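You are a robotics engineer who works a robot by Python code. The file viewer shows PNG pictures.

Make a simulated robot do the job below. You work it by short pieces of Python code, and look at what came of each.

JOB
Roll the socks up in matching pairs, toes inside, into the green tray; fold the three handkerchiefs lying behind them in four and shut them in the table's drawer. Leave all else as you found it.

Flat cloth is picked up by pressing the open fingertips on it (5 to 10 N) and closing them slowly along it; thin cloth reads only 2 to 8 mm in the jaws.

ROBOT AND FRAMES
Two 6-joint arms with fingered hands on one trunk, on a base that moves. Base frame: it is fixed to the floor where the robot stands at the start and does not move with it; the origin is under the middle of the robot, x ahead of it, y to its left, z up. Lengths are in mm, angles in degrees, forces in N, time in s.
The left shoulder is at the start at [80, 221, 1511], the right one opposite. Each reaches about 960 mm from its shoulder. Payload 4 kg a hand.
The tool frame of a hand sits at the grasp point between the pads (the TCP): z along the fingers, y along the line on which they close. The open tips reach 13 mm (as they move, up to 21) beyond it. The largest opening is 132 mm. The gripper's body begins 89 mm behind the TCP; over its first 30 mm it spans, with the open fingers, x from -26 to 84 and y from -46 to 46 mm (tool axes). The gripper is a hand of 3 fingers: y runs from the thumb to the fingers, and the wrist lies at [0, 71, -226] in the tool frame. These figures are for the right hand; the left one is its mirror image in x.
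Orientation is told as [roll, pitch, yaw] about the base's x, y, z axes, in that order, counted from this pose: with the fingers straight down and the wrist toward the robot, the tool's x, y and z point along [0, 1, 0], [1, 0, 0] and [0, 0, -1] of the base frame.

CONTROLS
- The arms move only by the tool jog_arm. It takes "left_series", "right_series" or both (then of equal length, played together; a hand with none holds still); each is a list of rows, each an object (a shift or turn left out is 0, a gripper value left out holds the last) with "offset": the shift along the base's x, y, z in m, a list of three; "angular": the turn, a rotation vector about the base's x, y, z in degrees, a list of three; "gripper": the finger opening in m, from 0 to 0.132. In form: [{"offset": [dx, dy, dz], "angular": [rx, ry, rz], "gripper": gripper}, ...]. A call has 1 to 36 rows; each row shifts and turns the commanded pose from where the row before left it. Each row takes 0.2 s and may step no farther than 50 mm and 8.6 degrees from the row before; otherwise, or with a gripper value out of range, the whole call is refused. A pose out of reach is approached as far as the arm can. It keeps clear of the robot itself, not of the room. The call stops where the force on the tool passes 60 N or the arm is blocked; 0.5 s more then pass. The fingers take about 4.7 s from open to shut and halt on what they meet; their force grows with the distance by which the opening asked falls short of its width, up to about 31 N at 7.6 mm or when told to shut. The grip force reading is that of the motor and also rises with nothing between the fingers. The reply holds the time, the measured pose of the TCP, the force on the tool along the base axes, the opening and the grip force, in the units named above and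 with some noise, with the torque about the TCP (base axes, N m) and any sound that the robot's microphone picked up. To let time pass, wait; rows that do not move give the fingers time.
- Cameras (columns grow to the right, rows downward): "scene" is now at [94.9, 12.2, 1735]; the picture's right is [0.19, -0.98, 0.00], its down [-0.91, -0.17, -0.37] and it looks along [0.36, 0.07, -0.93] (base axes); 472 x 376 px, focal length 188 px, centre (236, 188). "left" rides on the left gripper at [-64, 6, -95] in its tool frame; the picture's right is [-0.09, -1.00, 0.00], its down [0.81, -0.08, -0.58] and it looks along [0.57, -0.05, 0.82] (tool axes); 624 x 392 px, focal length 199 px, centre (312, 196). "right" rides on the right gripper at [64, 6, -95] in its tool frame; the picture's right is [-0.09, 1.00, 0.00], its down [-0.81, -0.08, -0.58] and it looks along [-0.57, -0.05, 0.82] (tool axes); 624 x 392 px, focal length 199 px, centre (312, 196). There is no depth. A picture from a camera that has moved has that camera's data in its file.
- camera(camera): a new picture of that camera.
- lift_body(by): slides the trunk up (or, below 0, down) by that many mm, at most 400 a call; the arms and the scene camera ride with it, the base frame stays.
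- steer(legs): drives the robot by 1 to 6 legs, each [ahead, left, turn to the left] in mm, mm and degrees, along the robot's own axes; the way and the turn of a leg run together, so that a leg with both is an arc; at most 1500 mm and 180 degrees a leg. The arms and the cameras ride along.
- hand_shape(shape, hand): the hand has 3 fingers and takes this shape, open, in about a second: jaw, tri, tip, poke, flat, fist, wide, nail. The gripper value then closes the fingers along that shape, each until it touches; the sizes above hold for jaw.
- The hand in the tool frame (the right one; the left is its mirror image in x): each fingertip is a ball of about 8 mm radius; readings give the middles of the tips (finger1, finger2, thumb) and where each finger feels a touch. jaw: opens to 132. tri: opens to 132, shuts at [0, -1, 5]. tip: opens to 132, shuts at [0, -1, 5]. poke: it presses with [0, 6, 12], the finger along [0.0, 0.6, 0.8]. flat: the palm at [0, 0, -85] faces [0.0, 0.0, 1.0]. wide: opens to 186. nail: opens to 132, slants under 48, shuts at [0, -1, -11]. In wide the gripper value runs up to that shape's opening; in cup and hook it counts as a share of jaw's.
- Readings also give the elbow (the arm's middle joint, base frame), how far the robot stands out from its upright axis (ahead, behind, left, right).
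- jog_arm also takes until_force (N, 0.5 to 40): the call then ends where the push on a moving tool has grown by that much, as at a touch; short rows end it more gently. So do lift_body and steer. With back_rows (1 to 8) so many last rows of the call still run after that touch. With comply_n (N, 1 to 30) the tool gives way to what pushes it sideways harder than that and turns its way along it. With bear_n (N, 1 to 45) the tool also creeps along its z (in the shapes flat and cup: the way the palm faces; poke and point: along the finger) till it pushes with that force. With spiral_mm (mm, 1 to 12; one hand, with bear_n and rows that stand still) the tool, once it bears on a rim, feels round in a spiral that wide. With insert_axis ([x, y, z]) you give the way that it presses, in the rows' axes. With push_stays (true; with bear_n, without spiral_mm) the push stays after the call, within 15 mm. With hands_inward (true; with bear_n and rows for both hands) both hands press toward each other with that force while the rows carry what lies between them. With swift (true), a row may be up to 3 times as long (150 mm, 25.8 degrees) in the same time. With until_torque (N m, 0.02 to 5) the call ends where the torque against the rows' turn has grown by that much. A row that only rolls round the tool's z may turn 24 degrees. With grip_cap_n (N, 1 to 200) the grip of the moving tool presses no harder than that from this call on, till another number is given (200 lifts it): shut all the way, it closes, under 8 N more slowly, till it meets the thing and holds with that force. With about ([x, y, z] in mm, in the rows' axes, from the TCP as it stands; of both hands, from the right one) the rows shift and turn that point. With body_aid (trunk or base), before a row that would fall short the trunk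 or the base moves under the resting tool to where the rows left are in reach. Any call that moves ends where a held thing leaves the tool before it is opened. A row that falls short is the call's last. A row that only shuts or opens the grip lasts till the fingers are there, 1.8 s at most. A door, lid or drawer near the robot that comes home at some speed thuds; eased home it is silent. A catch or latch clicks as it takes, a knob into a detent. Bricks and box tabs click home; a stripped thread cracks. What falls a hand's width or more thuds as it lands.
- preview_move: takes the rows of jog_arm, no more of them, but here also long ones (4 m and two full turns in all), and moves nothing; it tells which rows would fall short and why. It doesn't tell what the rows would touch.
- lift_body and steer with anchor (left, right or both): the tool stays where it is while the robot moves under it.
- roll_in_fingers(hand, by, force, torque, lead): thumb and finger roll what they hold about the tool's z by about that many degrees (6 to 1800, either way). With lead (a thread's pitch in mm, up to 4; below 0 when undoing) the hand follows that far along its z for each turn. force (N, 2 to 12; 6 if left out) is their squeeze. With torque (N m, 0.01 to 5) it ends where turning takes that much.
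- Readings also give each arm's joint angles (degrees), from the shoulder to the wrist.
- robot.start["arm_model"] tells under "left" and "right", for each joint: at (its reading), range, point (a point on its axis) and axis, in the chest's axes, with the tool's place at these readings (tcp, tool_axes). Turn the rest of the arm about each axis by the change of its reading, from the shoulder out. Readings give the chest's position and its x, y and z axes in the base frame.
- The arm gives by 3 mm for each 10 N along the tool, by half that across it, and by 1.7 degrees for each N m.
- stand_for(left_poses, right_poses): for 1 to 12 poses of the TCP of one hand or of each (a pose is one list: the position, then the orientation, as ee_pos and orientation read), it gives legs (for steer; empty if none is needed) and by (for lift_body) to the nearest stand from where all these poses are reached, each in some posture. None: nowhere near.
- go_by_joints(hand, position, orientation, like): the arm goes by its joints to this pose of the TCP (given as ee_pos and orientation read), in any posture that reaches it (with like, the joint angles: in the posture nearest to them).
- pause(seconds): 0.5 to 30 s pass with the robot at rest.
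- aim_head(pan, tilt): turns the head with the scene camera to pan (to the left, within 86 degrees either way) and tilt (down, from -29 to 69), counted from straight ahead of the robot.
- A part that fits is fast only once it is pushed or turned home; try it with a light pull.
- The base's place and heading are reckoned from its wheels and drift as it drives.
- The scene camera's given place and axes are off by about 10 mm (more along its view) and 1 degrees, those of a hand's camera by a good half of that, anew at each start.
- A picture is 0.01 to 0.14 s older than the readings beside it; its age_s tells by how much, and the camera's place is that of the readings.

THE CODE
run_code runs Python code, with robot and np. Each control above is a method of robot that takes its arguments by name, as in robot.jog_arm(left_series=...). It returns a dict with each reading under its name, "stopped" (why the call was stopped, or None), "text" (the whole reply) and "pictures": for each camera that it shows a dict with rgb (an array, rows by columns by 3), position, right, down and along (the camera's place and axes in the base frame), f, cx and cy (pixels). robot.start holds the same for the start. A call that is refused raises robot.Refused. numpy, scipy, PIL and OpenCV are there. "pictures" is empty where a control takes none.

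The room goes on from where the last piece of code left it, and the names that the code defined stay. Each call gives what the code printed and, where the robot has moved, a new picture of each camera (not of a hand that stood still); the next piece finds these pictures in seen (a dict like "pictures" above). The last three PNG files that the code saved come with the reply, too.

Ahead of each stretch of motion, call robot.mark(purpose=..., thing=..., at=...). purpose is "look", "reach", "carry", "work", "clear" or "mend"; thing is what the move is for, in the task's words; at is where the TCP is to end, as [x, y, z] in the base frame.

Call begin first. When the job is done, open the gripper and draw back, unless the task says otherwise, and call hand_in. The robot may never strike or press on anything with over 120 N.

Request:
begin()

```text
The code runs in /workdir/runs/start0.
time: 0.0
left_ee_pos: [509.3, 276.1, 830.8]
left_orientation: [-0.1, 0.1, -0.1]
left_wrist_force: [0.0, 0.0, 0.0]
left_moment: [0.0, 0.0, 0.0]
left_finger_gap: 132.0
left_grip_force: 0.0
left_shape: jaw
left_fingertips: [[-12.5, 74.3, 5.0], [11.8, 73.8, 5.4], [0.2, -75.3, 4.2]]
left_joint angles: [6.3, 22.6, 0.0, 53.0, -4.5, -115.3, -6.8]
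left_elbow: [258.0, 241.0, 1180.0]
right_ee_pos: [330.9, -77.3, 763.5]
right_orientation: [0.0, 0.1, 0.0]
right_wrist_force: [0.0, 0.0, 0.0]
right_moment: [0.0, 0.0, 0.0]
right_finger_gap: 132.0
right_grip_force: 0.1
right_shape: jaw
right_fingertips: [[12.0, 73.7, 4.4], [-12.2, 74.4, 5.0], [0.6, -75.3, 4.3]]
right_joint angles: [-24.1, 0.2, 0.0, 71.0, 16.0, -107.9, 24.0]
right_elbow: [116.0, -205.0, 1137.0]
trunk travel left (down, up): [-764.0, 76.0]
robot x, y, heading: [-1.2, 1.0, 0.2]
stands out: [640.0, 290.0, 320.0, 320.0]
chest position: [3.3, 0.6, 1511.3]
chest axes: [[1.0, 0.0, -0.0022], [0.0, 1.0, -0.0004], [0.0022, 0.0004, 1.0]]
head pan, tilt: [10.7, 68.2]
at 0 s; pictures: scene, right, left
```

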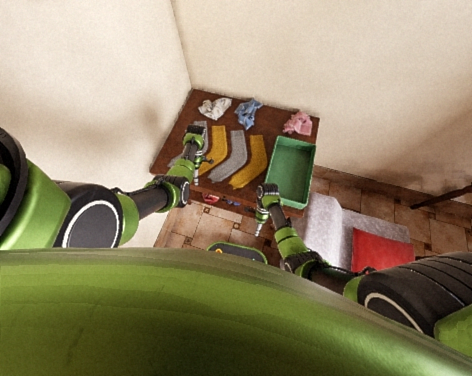

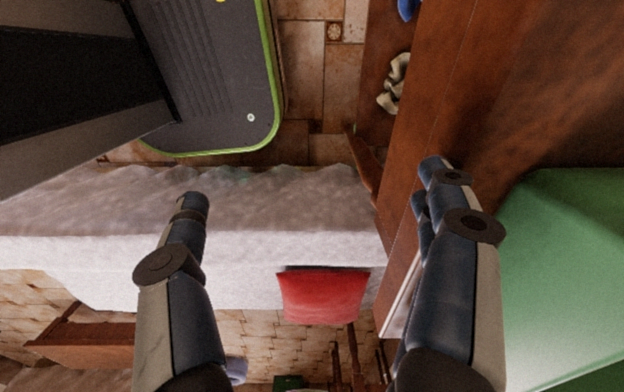

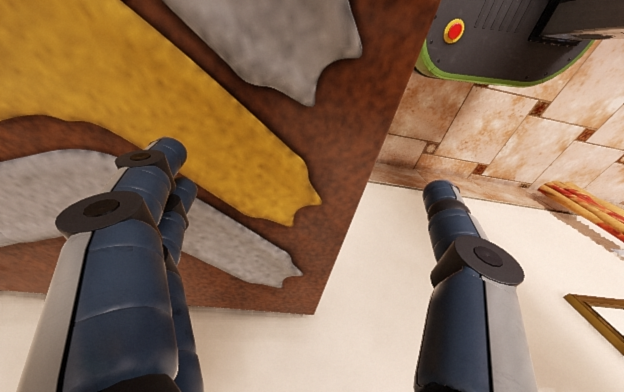

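```python
from PIL import Image
import json
print(robot.start.keys())
for k,v in robot.start.items():
    if k not in('pictures','text'): print(k,v)
P=robot.start['pictures']
for k,v in P.items(): print(k,{a:b for a,b in v.items() if a!='rgb'})
im=Image.fromarray(P['scene']['rgb']).crop((130,70,350,250)).resize((1320,1080),Image.BICUBIC); im.save('s.png')
print([a for a in dir(robot) if not a.startswith('_')])
```

```text
dict_keys(['stopped', 'text', 'time', 'left_ee_pos', 'left_orientation', 'left_wrist_force', 'left_moment', 'left_finger_gap', 'left_grip_force', 'left_shape', 'left_fingertips', 'left_joint angles', 'left_elbow', 'right_ee_pos', 'right_orientation', 'right_wrist_force', 'right_moment', 'right_finger_gap', 'right_grip_force', 'right_shape', 'right_fingertips', 'right_joint angles', 'right_elbow', 'trunk travel left (down, up)', 'robot x, y, heading', 'stands out', 'chest position', 'chest axes', 'head pan, tilt', 'pictures', 'arm_model'])
stopped None
time 0.0
left_ee_pos [509.3, 276.1, 830.8]
left_orientation [-0.1, 0.1, -0.1]
left_wrist_force [0.0, 0.0, 0.0]
left_moment [0.0, 0.0, 0.0]
left_finger_gap 132.0
left_grip_force 0.0
left_shape jaw
left_fingertips [[-12.5, 74.3, 5.0], [11.8, 73.8, 5.4], [0.2, -75.3, 4.2]]
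left_joint angles [6.3, 22.6, 0.0, 53.0, -4.5, -115.3, -6.8]
left_elbow [258.0, 241.0, 1180.0]
right_ee_pos [330.9, -77.3, 763.5]
right_orientation [0.0, 0.1, 0.0]
right_wrist_force [0.0, 0.0, 0.0]
right_moment [0.0, 0.0, 0.0]
right_finger_gap 132.0
right_grip_force 0.1
right_shape jaw
right_fingertips [[12.0, 73.7, 4.4], [-12.2, 74.4, 5.0], [0.6, -75.3, 4.3]]
right_joint angles [-24.1, 0.2, 0.0, 71.0, 16.0, -107.9, 24.0]
right_elbow [116.0, -205.0, 1137.0]
trunk travel left (down, up) [-764.0, 76.0]
robot x, y, heading [-1.2, 1.0, 0.2]
stands out [640.0, 290.0, 320.0, 320.0]
chest position [3.3, 0.6, 1511.3]
chest axes [[1.0, 0.0, -0.0022], [0.0, 1.0, -0.0004], [0.0022, 0.0004, 1.0]]
head pan, tilt [10.7, 68.2]
arm_model {'left': {'at': [6.3, 22.61, 0.0, 52.97, -4.49, -115.28, -6.82], 'range': [[-107.0, 107.0], [-66.0, 124.0], [0.0, 0.0], [2.0, 147.0], [-164.0, 164.0], [-115.0, 115.0], [-172.0, 172.0]], 'point': [[76.5, 220.2, 104.0], [76.7, 220.2, 0.4], [119.9, 225.0, -103.4], [255.5, 240.0, -330.8], [351.6, 250.6, -394.6], [575.6, 275.4, -452.0], [530.8, 275.4, -505.8]], 'axis': [[-0.0022, -0.0004, 1.0], [0.1098, -0.994, -0.0002], [0.0, 0.0, 0.0], [0.1098, -0.994, -0.0002], [-0.9632, -0.1064, 0.247], [0.0902, -0.993, -0.076], [0.6403, -0.0006, 0.7681]], 'slides': [False, False, False, False, False, False, False], 'tcp': [505.6, 275.4, -677.9], 'tool_axes': [[0.001, 1.0, 0.0], [1.0, -0.001, 0.0032], [0.0032, 0.0, -1.0]]}, 'right': {'at': [-24.13, 0.17, 0.0, 70.96, 16.0, -107.87, 23.99], 'range': [[-107.0, 107.0], [-66.0, 124.0], [0.0, 0.0], [2.0, 147.0], [-164.0, 164.0], [-115.0, 115.0], [-172.0, 172.0]], 'point': [[76.5, -221.5, 103.8], [76.7, -221.5, 0.2], [77.2, -221.3, -112.3], [113.2, -205.3, -374.6], [196.6, -168.0, -445.7], [397.6, -78.0, -520.4], [352.8, -78.0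, -574.2]], 'axis': [[0.0022, 0.0004, -1.0], [0.4088, -0.9126, 0.0005], [0.0, 0.0, 0.0], [0.4088, -0.9126, 0.0005], [0.8643, 0.387, -0.3214], [0.3122, -0.9136, -0.2605], [-0.6406, 0.0001, -0.7678]], 'slides': [False, False, False, False, False, False, False], 'tcp': [327.5, -78.0, -746.3], 'tool_axes': [[0.0, 1.0, 0.0001], [1.0, 0.0, 0.0028], [0.0028, 0.0001, -1.0]]}}
scene {'position': array([  94.9,   12.2, 1735. ]), 'right': array([ 0.1853, -0.9827,  0.    ]), 'down': array([-0.9132, -0.1722, -0.3693]), 'along': array([ 0.3629,  0.0684, -0.9293]), 'f': 188.4, 'cx': 236.0, 'cy': 188.0, 'age_s': 0.042}
right {'position': array([337. , -14.4, 857.6]), 'right': array([ 9.958e-01, -9.180e-02, -7.000e-04]), 'down': array([-0.0746, -0.8139,  0.5762]), 'along': array([-0.0535, -0.5737, -0.8173]), 'f': 199.2, 'cx': 312.0, 'cy': 196.0, 'age_s': 0.044}
left {'position': array([515. , 213. , 925.9]), 'right': array([-9.957e-01, -9.250e-02,  6.000e-04]), 'down': array([-0.0754,  0.8152,  0.5742]), 'along': array([-0.0536,  0.5717, -0.8187]), 'f': 199.2, 'cx': 312.0, 'cy': 196.0, 'age_s': 0.032}
['Refused', 'start']
at 0 s; pictures: s.png
```

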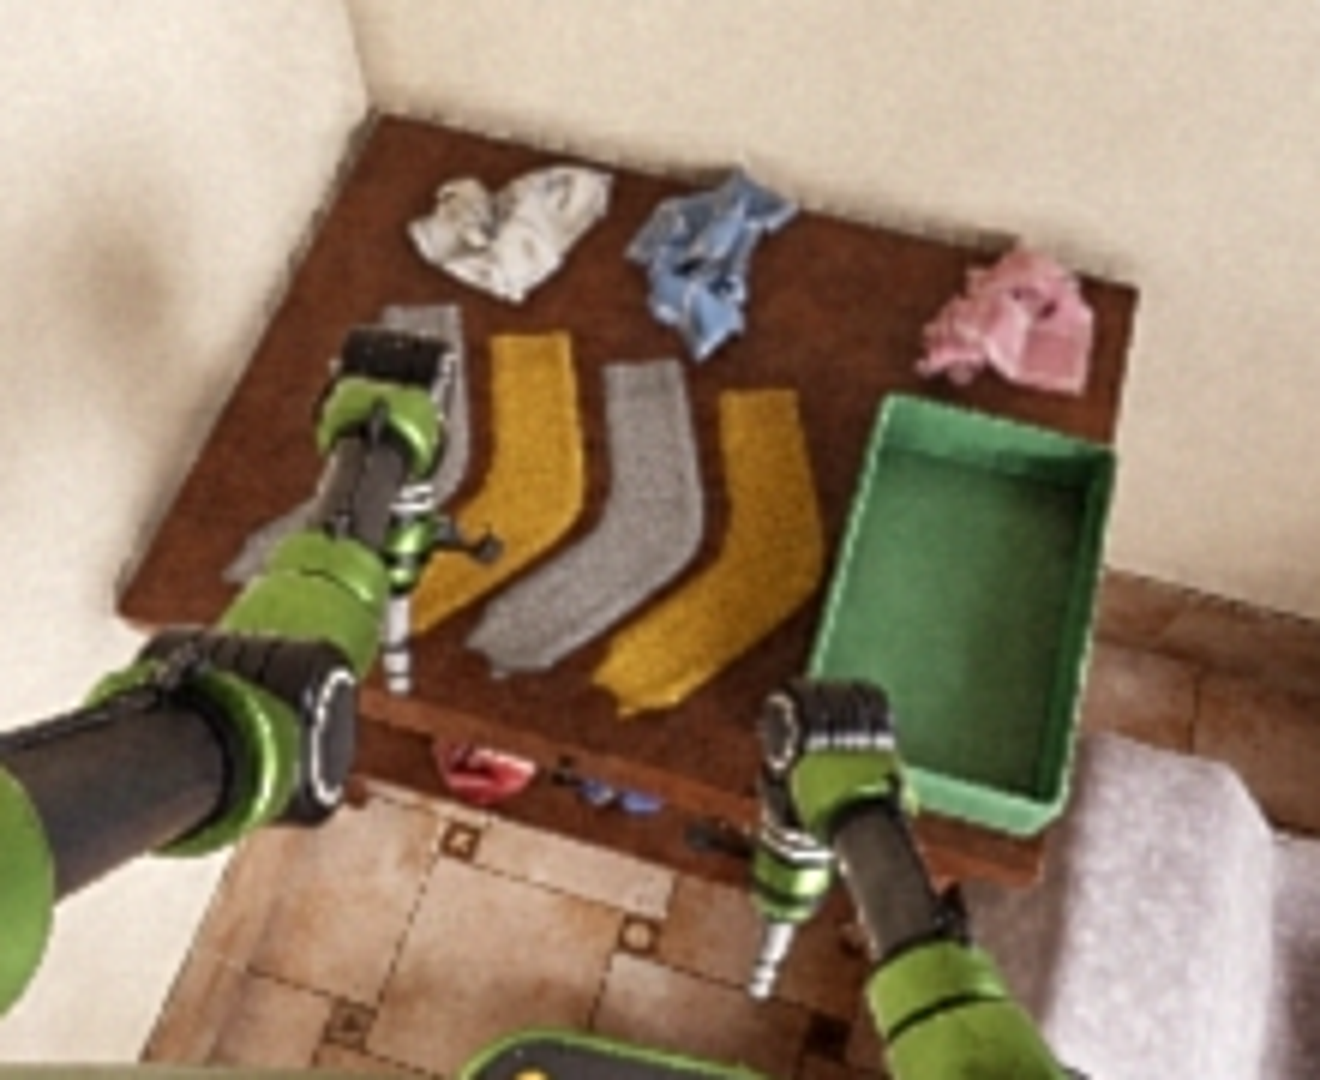

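```python
import cv2
def ray(p,u,v):
    d=p['along']+p['right']*(u-p['cx'])/p['f']+p['down']*(v-p['cy'])/p['f']
    return np.array(p['position'],float),d/np.linalg.norm(d)
def onz(p,u,v,z):
    o,d=ray(p,u,v); return o+d*(z-o[2])/d[2]
def proj(p,X):
    X=np.asarray(X,float)-p['position']
    z=X@p['along']
    return np.stack([p['cx']+p['f']*(X@p['right'])/z,p['cy']+p['f']*(X@p['down'])/z],-1)
def tri(*obs):
    A=np.zeros((3,3));b=np.zeros(3)
    for p,u,v in obs:
        o,d=ray(p,u,v);M=np.eye(3)-np.outer(d,d);A+=M;b+=M@o
    X=np.linalg.solve(A,b)
    return X,[float(np.linalg.norm(np.cross(X-ray(*ob)[0],ray(*ob)[1]))) for ob in obs]
def zoom(p,box,s,name,grid=None):
    rgb=p['rgb'] if isinstance(p,dict) else p
    im=Image.fromarray(np.clip(rgb,0,255).astype(np.uint8)).crop(box); im=im.resize((int(im.width*s),int(im.height*s)),Image.BICUBIC); im.save(name); return im
def avg(cam,n=8):
    ps=[robot.camera(camera=cam)['pictures'][cam] for i in range(n)]
    p=dict(ps[-1]); p['rgb']=np.mean([q['rgb'].astype(float) for q in ps],0).astype(np.uint8); return p
S0=avg('scene',10);L0=avg('left',3);R0=avg('right',3)
print({a:b for a,b in S0.items() if a!='rgb'})
zoom(S0,(130,70,350,250),6,'s.png');zoom(L0,(0,0,624,392),2,'l.png');zoom(R0,(0,0,624,392),2,'r.png')
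```

```text
{'position': array([  94.9,   12.2, 1735. ]), 'right': array([ 0.1853, -0.9827,  0.    ]), 'down': array([-0.9132, -0.1722, -0.3693]), 'along': array([ 0.3629,  0.0684, -0.9293]), 'f': 188.4, 'cx': 236.0, 'cy': 188.0, 'age_s': 0.042}
at 0 s; pictures: s.png, l.png, r.png
```

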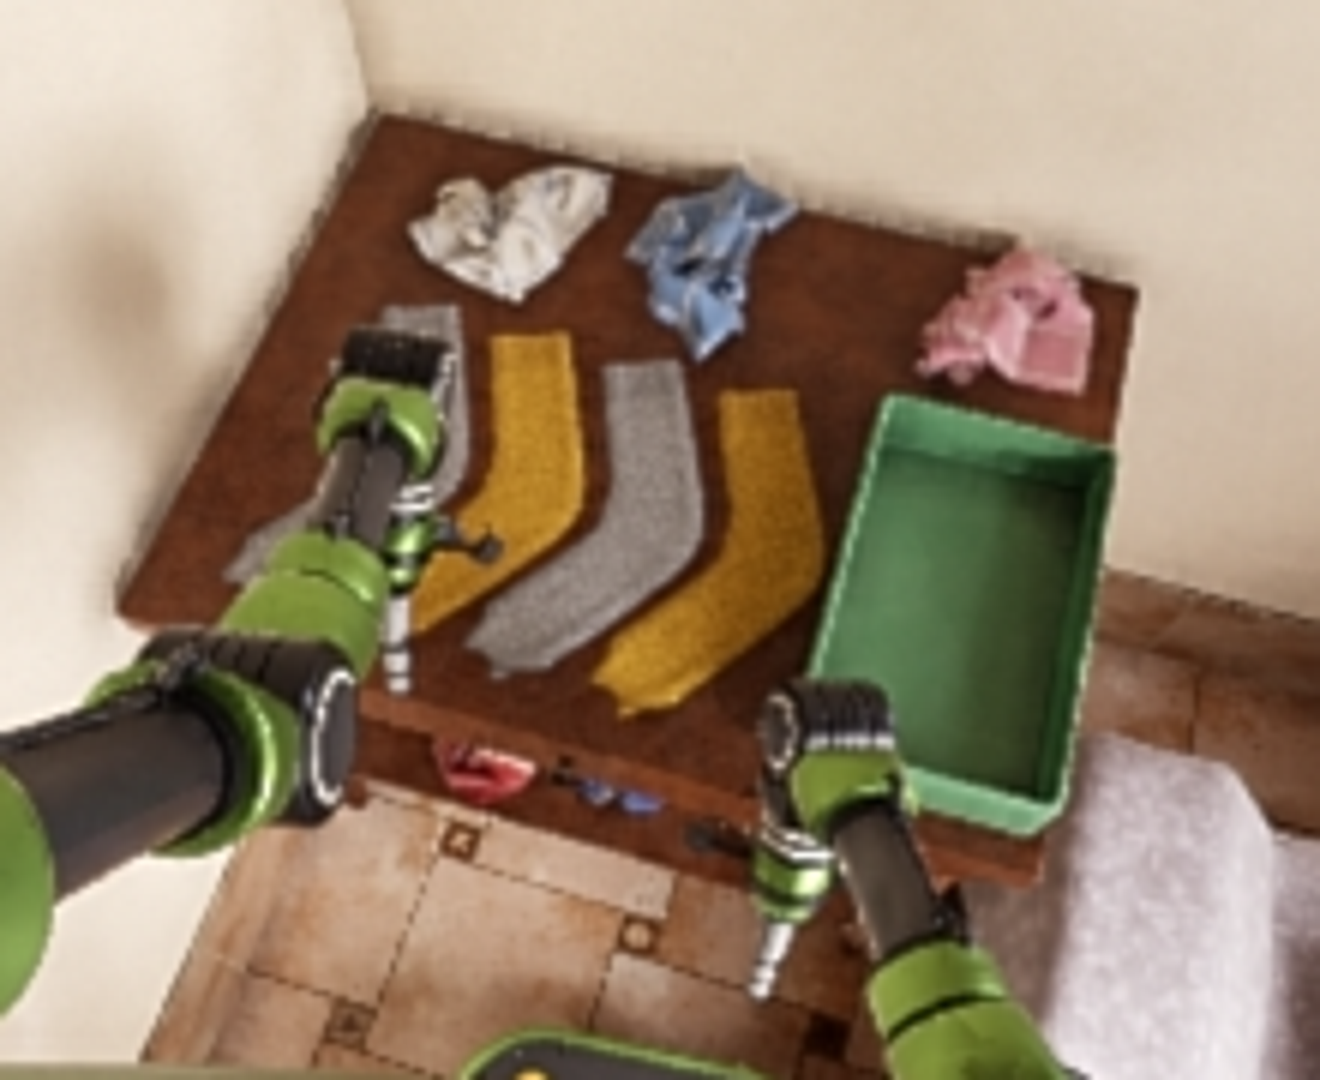

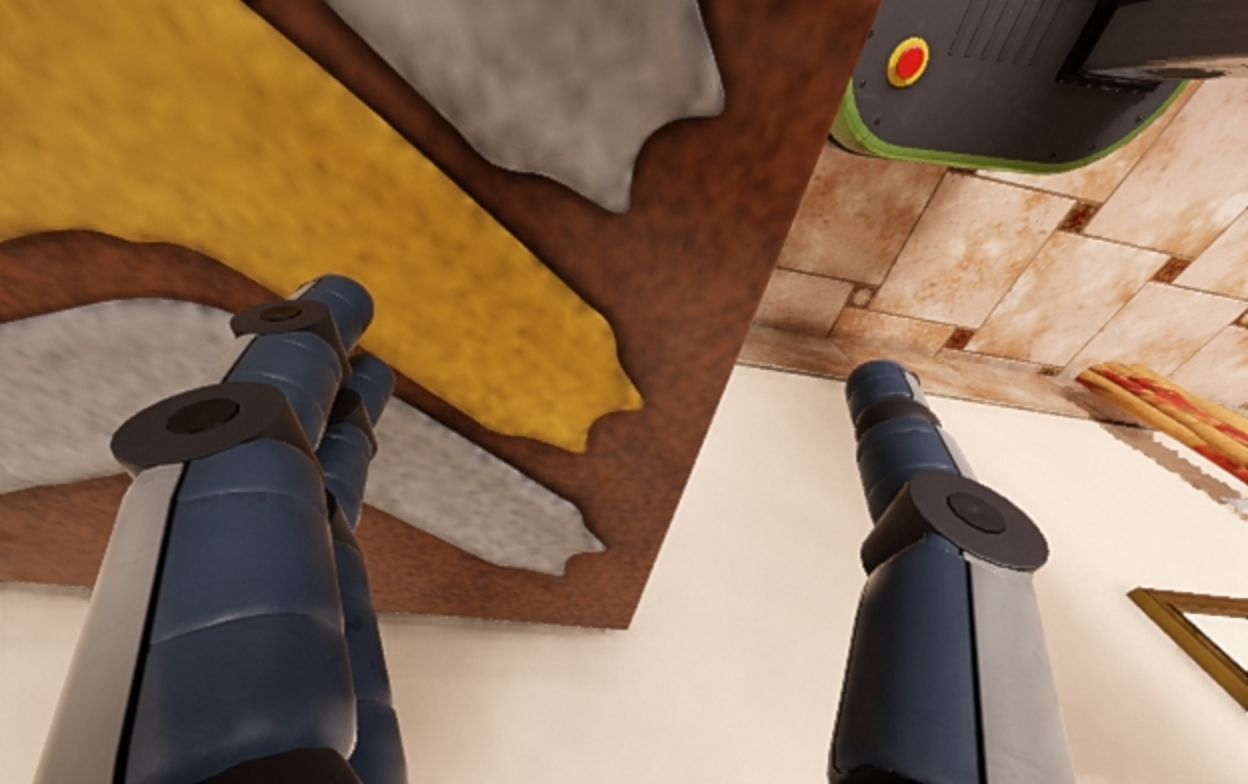

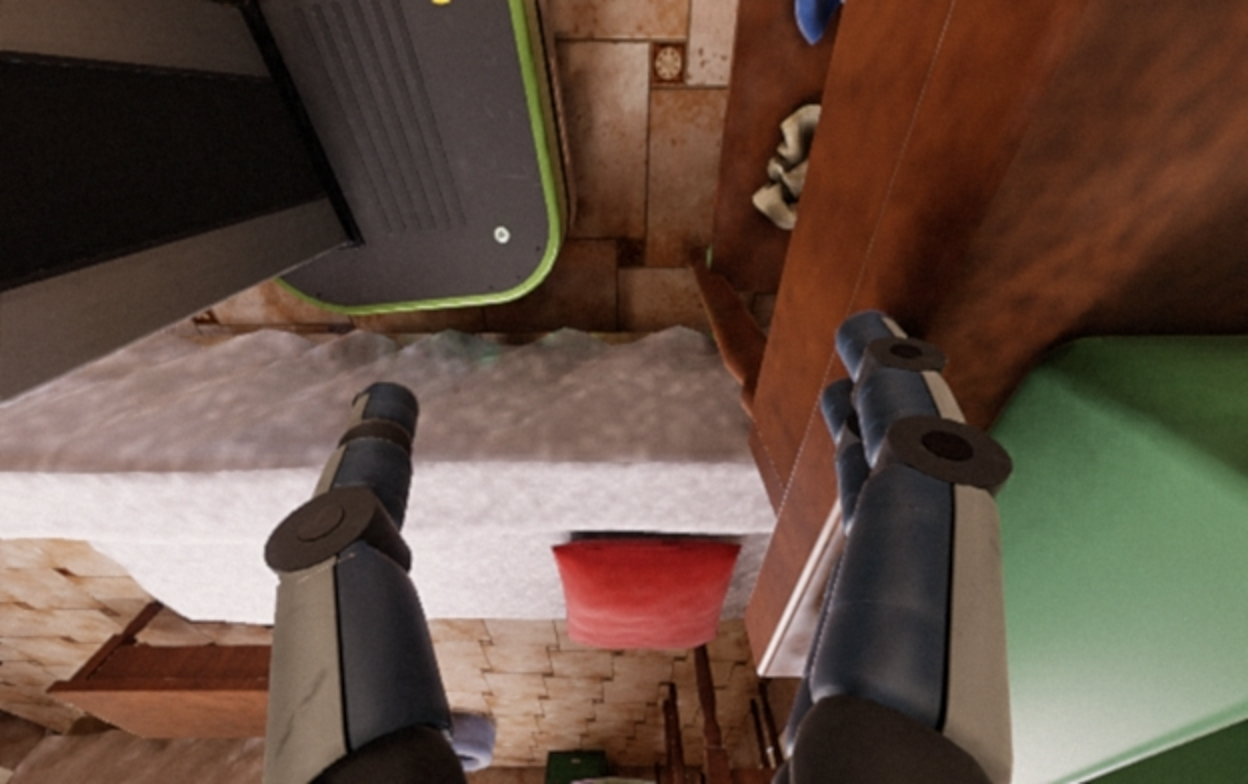

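```python
s=lambda x,y:(130+x/6,70+y/6)
print(tri((S0,*s(118,606)),(L0,629/2,629/2)))
print(tri((S0,*s(466,648)),(L0,623/2,212/2)))
print(tri((S0,*s(497,678)),(L0,722/2,112/2)))
print(tri((S0,*s(224,578)),(L0,565/2,574/2)))
def ortho(p,z,xr,yr,s=1.0,name=None,grid=50):
    # top view: up=+x, left=+y
    xs=np.arange(xr[1],xr[0],-1/s);ys=np.arange(yr[1],yr[0],-1/s)
    Y,X=np.meshgrid(ys,xs);W=np.stack([X,Y,np.full_like(X,z)],-1)
    uv=proj(p,W).astype(np.float32)
    dep=(W-p['position'])@p['along']
    uv[dep<=1]=-100
    im=cv2.remap(np.ascontiguousarray(p['rgb']),uv[...,0]-.5,uv[...,1]-.5,cv2.INTER_CUBIC)
    raw=im.copy()
    if grid:
        ov=im.copy()
        for x in range(int(np.ceil(xr[0]/grid))*grid,int(xr[1]),grid):
            r=int((xr[1]-x)*s);cv2.line(ov,(0,r),(im.shape[1],r),(255,255,255),1);cv2.putText(im,str(x),(2,r-2),0,0.45,(0,255,255),1);cv2.putText(ov,str(x),(2,r-2),0,0.45,(0,255,255),1)
        for y in range(int(np.ceil(yr[0]/grid))*grid,int(yr[1]),grid):
            c=int((yr[1]-y)*s);cv2.line(ov,(c,0),(c,im.shape[0]),(255,255,255),1);cv2.putText(im,str(y),(c+2,12),0,0.45,(0,255,255),1);cv2.putText(ov,str(y),(c+2,12),0,0.45,(0,255,255),1)
        im=cv2.addWeighted(im,.75,ov,.25,0)
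    if name: Image.fromarray(im).save(name)
    return raw
```

```text
(array([480.73216763, 589.75803034, 759.76490277]), [6.399249475890686, 6.399249475890652])
(array([511.5120038 , 251.74280535, 747.38964491]), [4.984367662602347, 4.984367662602404])
(array([481.02588078, 213.34076245, 763.7760943 ]), [3.7855384927262636, 3.7855384927262805])
(array([534.2344079 , 503.04728   , 758.34401346]), [1.5148952391580022, 1.5148952391580337])
at 0 s; pictures: none, as the robot has not moved
```

```python
ortho(S0,755,(300,1100),(-450,700),1.1,'s.png');ortho(L0,755,(400,900),(100,700),1.5,'l.png');
for n,xy in dict(FL=(118,606),BL=(380,115),BR=(1138,288),FR=(1040,882)).items(): print(n,onz(S0,*s(*xy),755))
for xy in [(885,396),(1114,455),(1060,808),(812,668)]: print([onz(S0,*s(*xy),z).round() for z in (820,850,880)])
```

```text
FL [489.08514936 596.55706002 755.        ]
BL [1160.73501424  520.18828632  755.        ]
BR [1065.50035914 -363.95379536  755.        ]
FR [ 381.66026562 -295.19139816  755.        ]
[array([820., -99., 820.]), array([796., -95., 850.]), array([773., -92., 880.])]
[array([ 793., -321.,  820.]), array([ 770., -310.,  850.]), array([ 747., -299.,  880.])]
[array([ 429., -288.,  820.]), array([ 418., -278.,  850.]), array([ 407., -268.,  880.])]
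[array([518., -66., 820.]), array([505., -64., 850.]), array([491., -61., 880.])]
at 0 s; pictures: s.png, l.png
```

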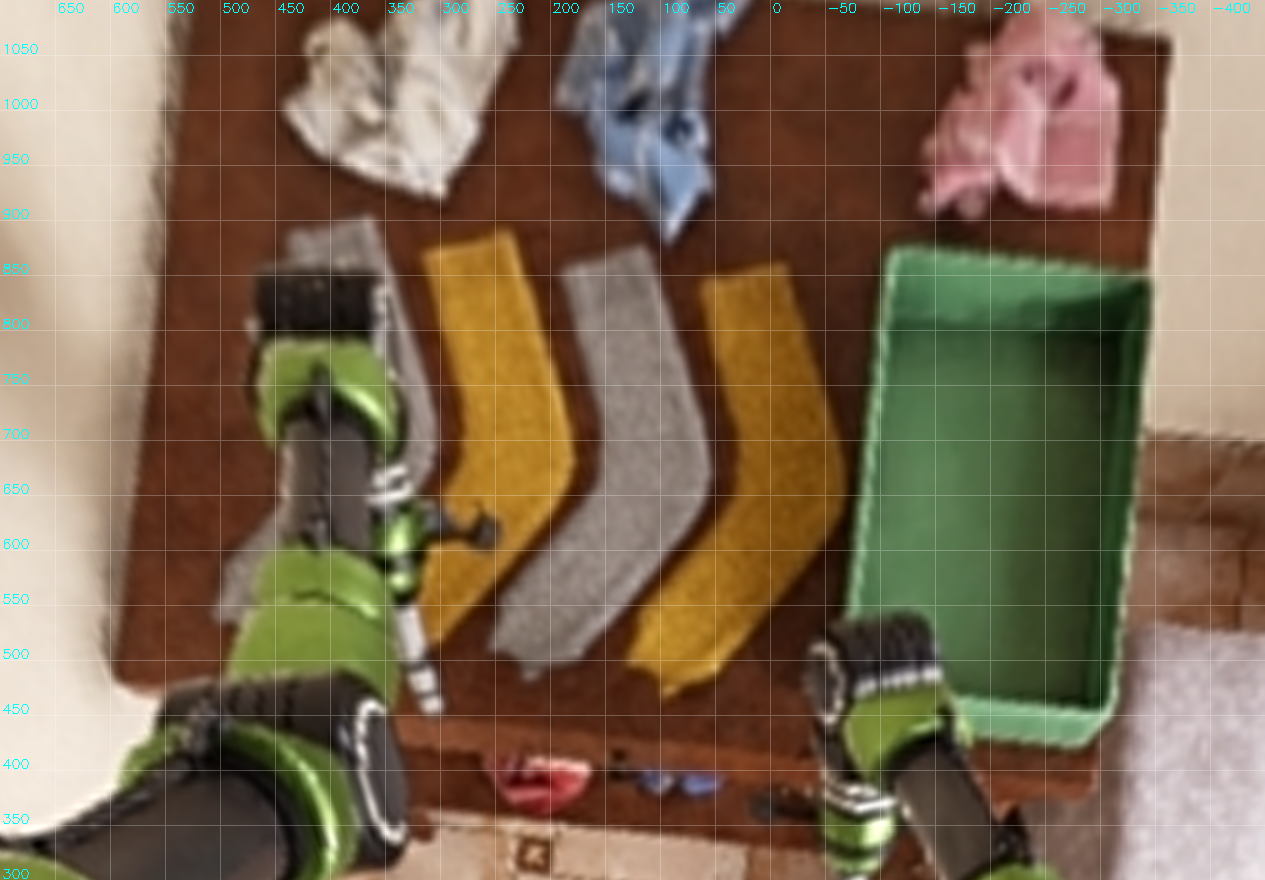

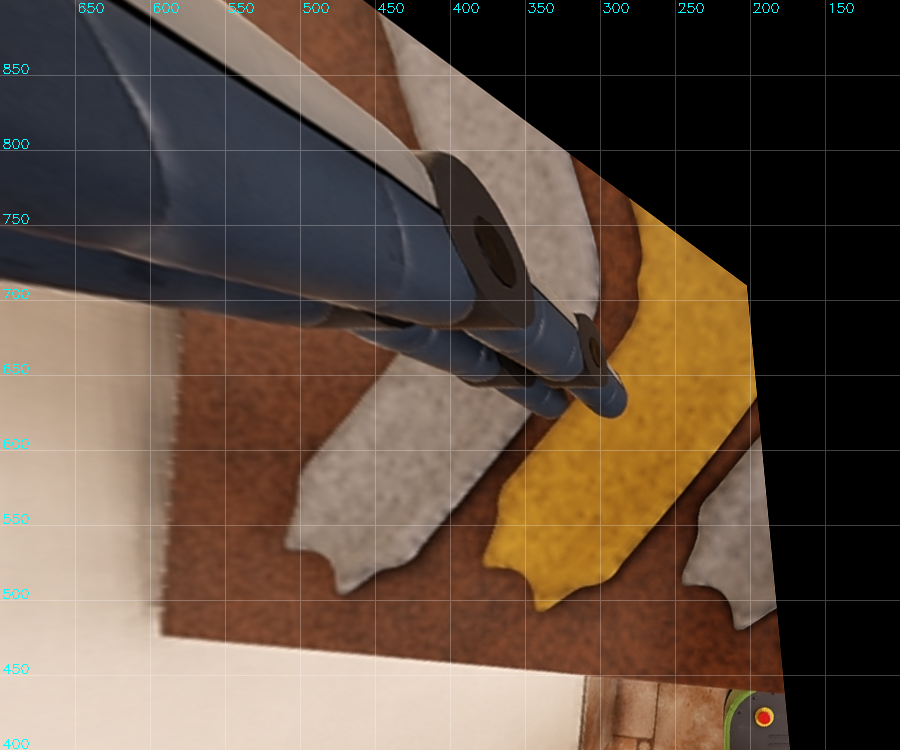

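```python
import time
from scipy.spatial.transform import Rotation as Ro, Slerp
AM=robot.start['arm_model']
Rz0=np.array([[0,1,0],[1,0,0],[0,0,-1.]]).T
def Rof(rpy): return Ro.from_euler('xyz',rpy,degrees=True).as_matrix()@Rz0
def rpyof(R): return Ro.from_matrix(R@Rz0.T).as_euler('xyz',degrees=True)
def rot(ax,deg):
    ax=np.asarray(ax,float);ax=ax/np.linalg.norm(ax);a=np.radians(deg)
    K=np.array([[0,-ax[2],ax[1]],[ax[2],0,-ax[0]],[-ax[1],ax[0],0]]);return np.eye(3)+np.sin(a)*K+(1-np.cos(a))*K@K
IDX=[0,1,3,4,5,6]
def fk(h,q,full=False):
    m=AM[h];R=np.eye(3);t=np.zeros(3);pts=[];axs=[]
    for i in IDX:
        p=np.array(m['point'][i]);a=np.array(m['axis'][i])
        pts.append(R@p+t);axs.append(R@a)
        Ri=rot(a,q[i]-m['at'][i]);t=R@(p-Ri@p)+t;R=R@Ri
    P=R@np.array(m['tcp'])+t;RR=R@np.array(m['tool_axes']).T
    return (P,RR,np.array(pts),np.array(axs)) if full else (P,RR)
def ik(h,P,R,q0,chest,it=60):
    cp,cR=chest;P=cR.T@(np.asarray(P,float)-cp);R=cR.T@R
    q=np.array(q0,float);rg=np.array(AM[h]['range'])
    for k in range(it):
        p,r,pts,axs=fk(h,q,True)
        e=np.r_[(P-p)/300,Ro.from_matrix(R@r.T).as_rotvec()]
        if np.linalg.norm(e)<1e-3:break
        J=np.r_[np.cross(axs,p-pts).T/300,axs.T]
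        d=np.linalg.solve(J.T@J+1e-3*np.eye(6),J.T@e);d*=min(1,.4/np.abs(d).max())
        q[IDX]+=np.degrees(d);q=np.clip(q,rg[:,0],rg[:,1])
    marg=min(min(q[i]-rg[i,0],rg[i,1]-q[i]) for i in IDX)
    return q,np.linalg.norm(e)<5e-3,marg
def Ryt(yaw,lean=0,side=0):
    # yaw: direction of tool y; lean>0: wrist leans toward tool +y (fingers side); side>0: wrist leans toward left of yaw direction
    return rot([0,0,1],yaw)@rot([1,0,0],-side)@rot([0,1,0],lean)@Rz0
def chest_at(x,y,hd,z): return (np.array([x+3.,y,z]),rot([0,0,1],hd))
def iks(h,P,R,chest):
    out=[]
    for q5,q6,q7 in [(0,-70,0),(0,-70,100),(0,-70,-100),(60,-60,150),(-60,-60,-150),(120,60,0),(-120,60,0)]:
        q,ok,m=ik(h,P,R,[0,20,0,60,q5,q6,q7],chest)
        if ok and not any(np.abs(q-o[0]).max()<3 for o in out): out.append((q,m))
    return out
for h in('left','right'):
    p,r,pts,axs=fk(h,[0,0,0,0,0,0,0],True);print(pts.round(),axs.round(2),p.round(),r.round(2))
t=time.time()
for z in (1511,1400,1300):
  ch=chest_at(100,130,-5.5,z)
  for h,yaws in (('left',(0,45,90,135,-45,-90)),):
    for P in [(520,250,760),(700,250,760),(860,250,760),(1000,350,760)]:
        print(z,h,P,[(y,[ (q[[3,4,5,6]].round().astype(int).tolist()) for q,m in iks(h,P,Ryt(y),ch) if q[5]<0]) for y in yaws])
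print(time.time()-t)
```

```text
[[  76.  220.  104.]
 [  77.  220.    0.]
 [ 115.  220. -375.]
 [  78.  220. -484.]
 [  78.  221. -717.]
 [  78.  221. -787.]] [[-0. -0.  1.]
 [ 0. -1. -0.]
 [ 0. -1. -0.]
 [-0. -0.  1.]
 [ 0. -1. -0.]
 [-0. -0.  1.]] [ 170.  221. -935.] [[-0.    0.76  0.64]
 [ 1.   -0.    0.  ]
 [ 0.    0.64 -0.76]]
[[  76. -222.  104.]
 [  77. -221.    0.]
 [ 116. -221. -375.]
 [  78. -221. -484.]
 [  78. -221. -717.]
 [  79. -221. -787.]] [[ 0.  0. -1.]
 [ 0. -1. -0.]
 [ 0. -1. -0.]
 [ 0.  0. -1.]
 [ 0. -1. -0.]
 [ 0.  0. -1.]] [ 170. -221. -935.] [[-0.    0.76  0.64]
 [ 1.   -0.    0.  ]
 [ 0.    0.64 -0.76]]
1511 left (520, 250, 760) [(0, [[59, 9, -107, 13]]), (45, [[66, 30, -96, 48]]), (90, [[75, 42, -73, 80]]), (135, [[82, 35, -42, 123]]), (-45, [[60, -16, -106, -23]]), (-90, [[68, -35, -91, -57]])]
1511 left (700, 250, 760) [(0, []), (45, []), (90, []), (135, [[44, 41, -39, 113]]), (-45, []), (-90, [])]
1511 left (860, 250, 760) [(0, []), (45, []), (90, []), (135, []), (-45, []), (-90, [])]
1511 left (1000, 350, 760) [(0, []), (45, []), (90, []), (135, []), (-45, []), (-90, [])]
1400 left (520, 250, 760) [(0, []), (45, [[91, 33, -113, 59]]), (90, [[99, 40, -87, 93]]), (135, [[105, 27, -58, 136]]), (-45, []), (-90, [[93, -37, -107, -69]])]
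1400 left (700, 250, 760) [(0, [[31, 6, -110, 9]]), (45, [[46, 30, -104, 50]]), (90, [[64, 40, -84, 88]]), (135, [[76, 29, -58, 131]]), (-45, [[38, -20, -108, -31]]), (-90, [[56, -38, -94, -70]])]
1400 left (860, 250, 760) [(0, []), (45, []), (90, []), (135, []), (-45, []), (-90, [])]
1400 left (1000, 350, 760) [(0, []), (45, []), (90, []), (135, []), (-45, []), (-90, [])]
1300 left (520, 250, 760) [(0, []), (45, []), (90, [[115, 41, -100, 104]]), (135, [[122, 23, -73, 144]]), (-45, []), (-90, [])]
1300 left (700, 250, 760) [(0, []), (45, []), (90, [[82, 40, -97, 99]]), (135, [[93, 25, -73, 140]]), (-45, []), (-90, [[76, -40, -108, -82]])]
1300 left (860, 250, 760) [(0, []), (45, []), (90, []), (135, [[47, 30, -59, 130]]), (-45, []), (-90, [])]
1300 left (1000, 350, 760) [(0, []), (45, []), (90, []), (135, []), (-45, []), (-90, [])]
5.063926935195923
at 0 s; pictures: none, as the robot has not moved
```

```python
for z in (100,150,200,250,300):
    print(z,'base front',onz(R0,545/2,100/2,z).round(),'shelf edge',onz(R0,735/2,60/2,z).round(),onz(R0,718/2,255/2,z).round(),'scene shelf',onz(S0,*s(400,785),z).round(),onz(S0,*s(730,875),z).round())
print('estop',tri((L0,908/2,62/2),(S0,*s(530,1078))))
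print('leg foot',onz(R0,700/2,268/2,0))
for z in (700,720,740): print('knob',onz(S0,*s(566,772),z))
zoom(S0,(170,170,310,270),9,'s.png')
```

```text
100 base front [217.  11. 100.] shelf edge [504.  32. 100.] [ 491. -250.  100.] scene shelf [544. 461. 100.] [499. -52. 100.]
150 base front [225.   9. 150.] shelf edge [493.  29. 150.] [ 481. -234.  150.] scene shelf [530. 447. 150.] [487. -50. 150.]
200 base front [233.   7. 200.] shelf edge [482.  26. 200.] [ 471. -219.  200.] scene shelf [516. 433. 200.] [475. -48. 200.]
250 base front [241.   6. 250.] shelf edge [471.  23. 250.] [ 461. -203.  250.] scene shelf [503. 420. 250.] [462. -46. 250.]
300 base front [249.   4. 300.] shelf edge [460.  20. 300.] [ 451. -188.  300.] scene shelf [489. 406. 300.] [450. -44. 300.]
estop (array([164.18159211, 142.48965498, 288.85102393]), [14.086078452050174, 14.086078452050138])
leg foot [ 474.38554601 -305.11241784    0.        ]
knob [421.36809909 142.36809638 700.        ]
knob [415.05953678 139.85277085 720.        ]
knob [408.75097448 137.33744531 740.        ]
at 0 s; pictures: s.png
```

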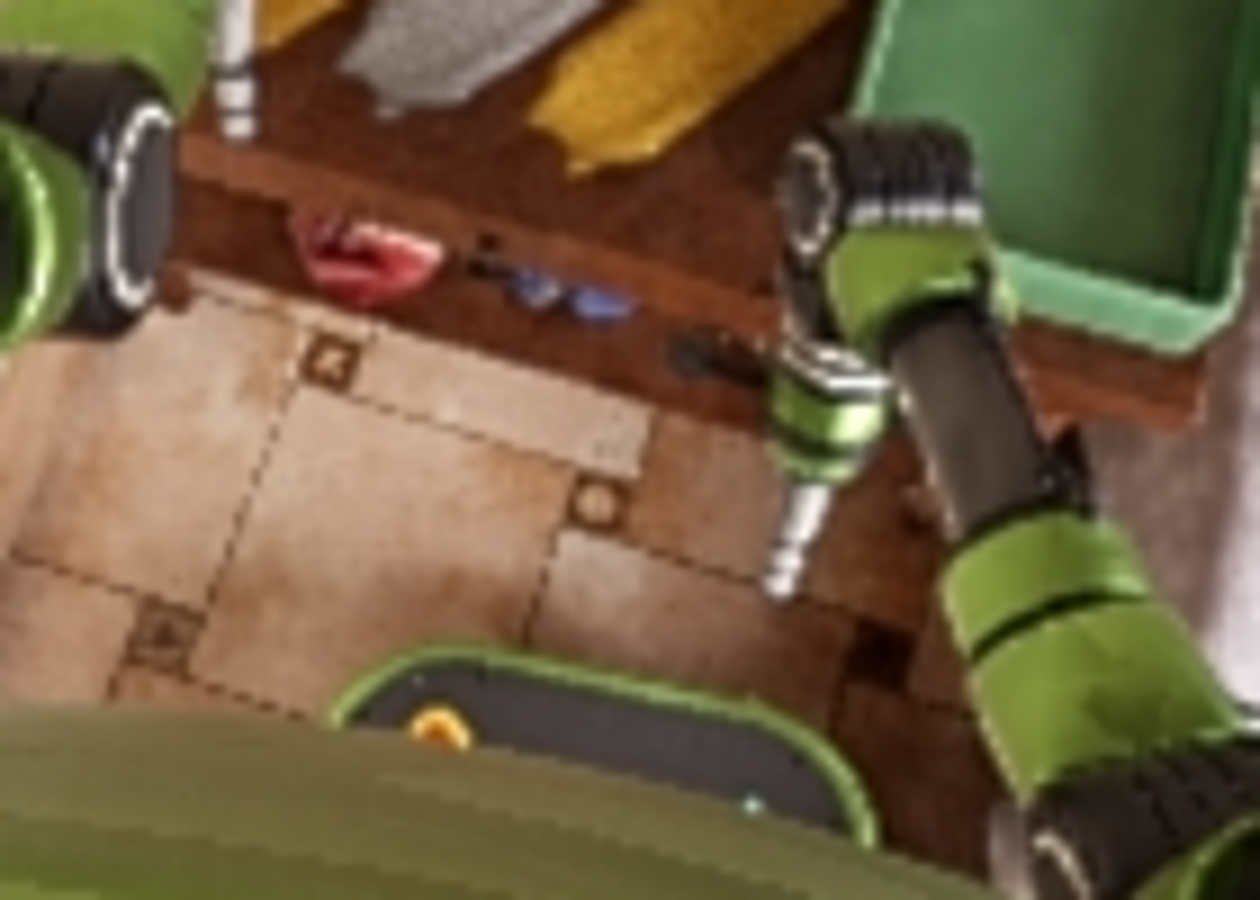

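```python
def ik1(h,P,R,ch):
    # usual posture (wrist pitch negative)
    ax=R@np.array([0,.64,-.768]); 
    yaw=np.degrees(np.arctan2(R[1,1],R[0,1]))
    sg=1 if h=='left' else -1
    sh=ch[0]+ch[1]@np.array([77,221*sg,0]); az=np.degrees(np.arctan2(P[1]-sh[1],P[0]-sh[0]))
    rel=(yaw-az+180)%360-180
    return ik(h,P,R,[sg*az,20,0,70,0,-70,np.clip(sg*rel,-160,160)],ch)
for sy in (150,220):
 for z in (1350,1300,1250):
  ch=chest_at(150,sy,-5.5,z)
  print('stand',sy,z)
  for P in [(520,80,760),(548,325,760),(560,455,760)]:
    q,ok,m=ik1('left',P,Ryt(138),ch);print('  L',P,ok,round(m),q.round())
  for P in [(830,20,760),(858,268,760),(870,395,760)]:
    for yaw,lean,side in [(-77,0,0),(-77,0,-20),(-120,0,0)]:
        q,ok,m=ik1('right',P,Ryt(yaw,lean,side),ch);print('  R',P,yaw,side,ok,round(m),q.round())
print(Ryt(-77,0,-20).round(2))
```

```text
stand 150 1350
  L (520, 80, 760) False 0 [ -42.  -10.    0.  108.   -4.  -58. -172.]
  L (548, 325, 760) True 30 [  8. -21.   0. 117.  29. -68. 131.]
  L (560, 455, 760) True 31 [ 34. -14.   0. 111.  38. -84. 110.]
  R (830, 20, 760) -77 0 False 0 [ -8.  59.   0.   2.  40. -74.  64.]
  R (830, 20, 760) -77 -20 True 37 [ -7.  31.   0.  52.  44. -78.  63.]
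  R (830, 20, 760) -120 0 True 43 [ -9.  37.   0.  45.  37. -62. 112.]
  R (858, 268, 760) -77 0 False 24 [-28.  50.   0.  26.  37. -72.  91.]
  R (858, 268, 760) -77 -20 False 31 [-29.  43.   0.  33.  42. -56.  77.]
  R (858, 268, 760) -120 0 False 23 [-30.  50.   0.  25.  26. -43. 134.]
  R (870, 395, 760) -77 0 False 23 [-36.  53.   0.  25.  33. -66. 101.]
  R (870, 395, 760) -77 -20 False 23 [-38.  50.   0.  25.  32. -47.  91.]
  R (870, 395, 760) -120 0 False 22 [-39.  52.   0.  25.  15. -40. 150.]
stand 150 1300
  L (520, 80, 760) False 0 [ -42.   -9.    0.  115.   -4.  -67. -172.]
  L (548, 325, 760) True 22 [  8. -21.   0. 125.  28. -76. 136.]
  L (560, 455, 760) True 24 [ 34. -13.   0. 119.  37. -91. 115.]
  R (830, 20, 760) -77 0 True 26 [ -8.  49.   0.  31.  39. -89.  75.]
  R (830, 20, 760) -77 -20 True 30 [ -7.  30.   0.  63.  43. -85.  70.]
  R (830, 20, 760) -120 0 True 44 [ -9.  35.   0.  57.  35. -71. 118.]
  R (858, 268, 760) -77 0 False 29 [-28.  51.   0.  31.  38. -76.  93.]
  R (858, 268, 760) -77 -20 False 13 [-29.  56.   0.  15.  46. -53.  71.]
  R (858, 268, 760) -120 0 False 23 [-30.  53.   0.  25.  27. -47. 133.]
  R (870, 395, 760) -77 0 False 23 [-36.  56.   0.  25.  34. -69. 102.]
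  R (870, 395, 760) -77 -20 False 23 [-38.  53.   0.  25.  34. -51.  90.]
  R (870, 395, 760) -120 0 False 23 [-39.  55.   0.  25.  16. -44. 149.]
stand 150 1250
  L (520, 80, 760) False 0 [ -42.   -7.    0.  122.   -3.  -76. -172.]
  L (548, 325, 760) True 15 [  8. -19.   0. 132.  27. -84. 140.]
  L (560, 455, 760) True 17 [ 34. -11.   0. 126.  38. -98. 120.]
  R (830, 20, 760) -77 0 True 17 [ -8.  46.   0.  45.  40. -98.  83.]
  R (830, 20, 760) -77 -20 True 24 [ -7.  30.   0.  71.  43. -91.  76.]
  R (830, 20, 760) -120 0 True 37 [ -9.  34.   0.  66.  33. -78. 123.]
  R (858, 268, 760) -77 0 False 0 [-28.  69.   0.   2.  41. -68.  86.]
  R (858, 268, 760) -77 -20 True 36 [-29.  48.   0.  38.  40. -65.  83.]
  R (858, 268, 760) -120 0 False 2 [-30.  67.   0.   4.  34. -41. 125.]
  R (870, 395, 760) -77 0 False 25 [-36.  58.   0.  27.  34. -73. 103.]
  R (870, 395, 760) -77 -20 False 28 [-38.  54.   0.  30.  34. -56.  92.]
  R (870, 395, 760) -120 0 False 23 [-39.  58.   0.  26.  17. -48. 149.]
stand 220 1350
  L (520, 80, 760) True 7 [ -49.   -1.    0.   99.   -9.  -59. -165.]
  L (548, 325, 760) True 24 [ -8. -20.   0. 116.  20. -62. 148.]
  L (560, 455, 760) True 32 [ 21. -18.   0. 115.  34. -75. 120.]
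  R (830, 20, 760) -77 0 False 0 [ -2.  59.   0.   2.  38. -78.  59.]
  R (830, 20, 760) -77 -20 True 32 [  0.  32.   0.  51.  44. -83.  58.]
  R (830, 20, 760) -120 0 True 43 [ -2.  37.   0.  45.  39. -67. 106.]
  R (858, 268, 760) -77 0 False 29 [-23.  47.   0.  31.  38. -76.  87.]
  R (858, 268, 760) -77 -20 False 2 [-23.  57.   0.   4.  52. -51.  57.]
  R (858, 268, 760) -120 0 False 23 [-25.  49.   0.  25.  32. -46. 124.]
  R (870, 395, 760) -77 0 False 23 [-32.  52.   0.  25.  35. -69.  95.]
  R (870, 395, 760) -77 -20 False 24 [-33.  48.   0.  26.  38. -51.  82.]
  R (870, 395, 760) -120 0 False 23 [-34.  51.   0.  25.  20. -42. 142.]
stand 220 1300
  L (520, 80, 760) True 5 [ -49.   -1.    0.  107.   -9.  -67. -167.]
  L (548, 325, 760) True 21 [ -8. -19.   0. 124.  19. -70. 151.]
  L (560, 455, 760) True 24 [ 21. -17.   0. 123.  33. -83. 125.]
  R (830, 20, 760) -77 0 True 23 [ -2.  49.   0.  30.  38. -92.  70.]
  R (830, 20, 760) -77 -20 True 26 [  0.  30.   0.  62.  44. -89.  64.]
  R (830, 20, 760) -120 0 True 40 [ -2.  34.   0.  57.  37. -75. 112.]
  R (858, 268, 760) -77 0 False 0 [-23.  65.   0.   2.  41. -69.  79.]
  R (858, 268, 760) -77 -20 True 37 [-23.  44.   0.  39.  43. -66.  75.]
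  R (858, 268, 760) -120 0 False 10 [-25.  58.   0.  12.  37. -44. 118.]
  R (870, 395, 760) -77 0 False 24 [-32.  55.   0.  26.  36. -72.  96.]
  R (870, 395, 760) -77 -20 False 30 [-33.  49.   0.  32.  38. -56.  84.]
  R (870, 395, 760) -120 0 False 23 [-34.  54.   0.  25.  21. -45. 141.]
stand 220 1250
  L (520, 80, 760) True 4 [ -49.    1.    0.  113.   -8.  -76. -168.]
  L (548, 325, 760) True 16 [ -8. -17.   0. 131.  18. -78. 154.]
  L (560, 455, 760) True 17 [ 21. -15.   0. 130.  33. -90. 130.]
  R (830, 20, 760) -77 0 True 14 [  -2.   46.    0.   45.   39. -101.   78.]
  R (830, 20, 760) -77 -20 True 20 [  0.  30.   0.  70.  44. -95.  70.]
  R (830, 20, 760) -120 0 True 34 [ -2.  34.   0.  66.  35. -81. 117.]
  R (858, 268, 760) -77 0 False 0 [-23.  68.   0.   2.  41. -72.  81.]
  R (858, 268, 760) -77 -20 True 41 [-23.  41.   0.  51.  40. -74.  82.]
  R (858, 268, 760) -120 0 True 36 [-25.  50.   0.  38.  29. -59. 130.]
  R (870, 395, 760) -77 0 False 29 [-32.  56.   0.  31.  36. -77.  99.]
  R (870, 395, 760) -77 -20 False 0 [-33.  67.   0.   2.  46. -49.  73.]
  R (870, 395, 760) -120 0 False 27 [-34.  56.   0.  29.  22. -50. 142.]
[[ 0.92  0.22  0.33]
 [ 0.21 -0.97  0.08]
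 [ 0.34  0.   -0.94]]
at 0 s; pictures: none, as the robot has not moved
```

```python
for z in (1450,1370,1290):
  ch=chest_at(150,200,-5.5,z)
  for nm,P,d in [('y1 toe',(540,325,765),-42),('y1 heel',(680,235,765),-15),('y1 leg',(790,250,765),13),('g2 toe',(525,200,765),-42),('g2 heel',(665,110,765),-15),('g2 leg',(780,130,765),13)]:
    out=[]
    for h in('left','right'):
      for flip in (0,1):
        oks=[l for l in range(-75,76,15) if ik1(h,P,Ryt(d+180*flip,-l if flip else l),ch)[1]]
        out.append((h[0],flip,(min(oks),max(oks),len(oks)) if oks else None))
    print(z,nm,out)
```

```text
1450 y1 toe [('l', 0, (-75, -15, 5)), ('l', 1, (-75, 60, 10)), ('r', 0, (-60, 15, 6)), ('r', 1, (-15, 45, 5))]
1450 y1 heel [('l', 0, (-75, 0, 6)), ('l', 1, (-60, 15, 6)), ('r', 0, (-75, -15, 5)), ('r', 1, (-45, 15, 5))]
1450 y1 leg [('l', 0, (-75, -30, 4)), ('l', 1, (-45, 15, 5)), ('r', 0, (-75, -45, 3)), ('r', 1, (-30, -15, 2))]
1450 g2 toe [('l', 0, (-75, -15, 5)), ('l', 1, (-30, 0, 3)), ('r', 0, (-75, 30, 8)), ('r', 1, (-45, 60, 8))]
1450 g2 heel [('l', 0, (-75, -15, 5)), ('l', 1, (-60, 30, 7)), ('r', 0, (-75, 0, 6)), ('r', 1, (-60, 30, 7))]
1450 g2 leg [('l', 0, (-60, -45, 2)), ('l', 1, (-30, 0, 3)), ('r', 0, (-75, -30, 4)), ('r', 1, (-15, -15, 1))]
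1370 y1 toe [('l', 0, (-75, -30, 4)), ('l', 1, (-75, 75, 11)), ('r', 0, (-75, 30, 8)), ('r', 1, (-45, 75, 9))]
1370 y1 heel [('l', 0, (-75, -30, 4)), ('l', 1, (-60, 15, 6)), ('r', 0, (-75, 0, 6)), ('r', 1, (-60, 30, 7))]
1370 y1 leg [('l', 0, (-75, -15, 5)), ('l', 1, (-75, 30, 8)), ('r', 0, (-75, -30, 4)), ('r', 1, (-60, 0, 5))]
1370 g2 toe [('l', 0, (-75, -30, 4)), ('l', 1, (-30, -15, 2)), ('r', 0, (-75, 15, 7)), ('r', 1, (-60, 75, 10))]
1370 g2 heel [('l', 0, (-75, -15, 5)), ('l', 1, (-75, 30, 8)), ('r', 0, (-75, -15, 5)), ('r', 1, (-75, 45, 9))]
1370 g2 leg [('l', 0, (-75, -15, 5)), ('l', 1, (-60, 15, 6)), ('r', 0, (-75, -15, 5)), ('r', 1, (-30, -30, 1))]
1290 y1 toe [('l', 0, (-75, -45, 3)), ('l', 1, (-75, 45, 9)), ('r', 0, (-75, 45, 9)), ('r', 1, (-45, 75, 9))]
1290 y1 heel [('l', 0, (-75, -45, 3)), ('l', 1, (-75, 0, 6)), ('r', 0, (-75, -30, 4)), ('r', 1, (-75, 45, 9))]
1290 y1 leg [('l', 0, (-75, -30, 4)), ('l', 1, (-75, 30, 8)), ('r', 0, (-75, -15, 5)), ('r', 1, (-75, 15, 7))]
1290 g2 toe [('l', 0, (-75, -45, 3)), ('l', 1, (-45, -15, 3)), ('r', 0, (-75, -15, 5)), ('r', 1, (-60, 75, 10))]
1290 g2 heel [('l', 0, (-75, -45, 3)), ('l', 1, (-75, 45, 9)), ('r', 0, (-75, -45, 3)), ('r', 1, (-75, 60, 10))]
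1290 g2 leg [('l', 0, (-75, 0, 6)), ('l', 1, (-75, 30, 8)), ('r', 0, (-75, -30, 4)), ('r', 1, (-45, -45, 1))]
at 0 s; pictures: none, as the robot has not moved
```

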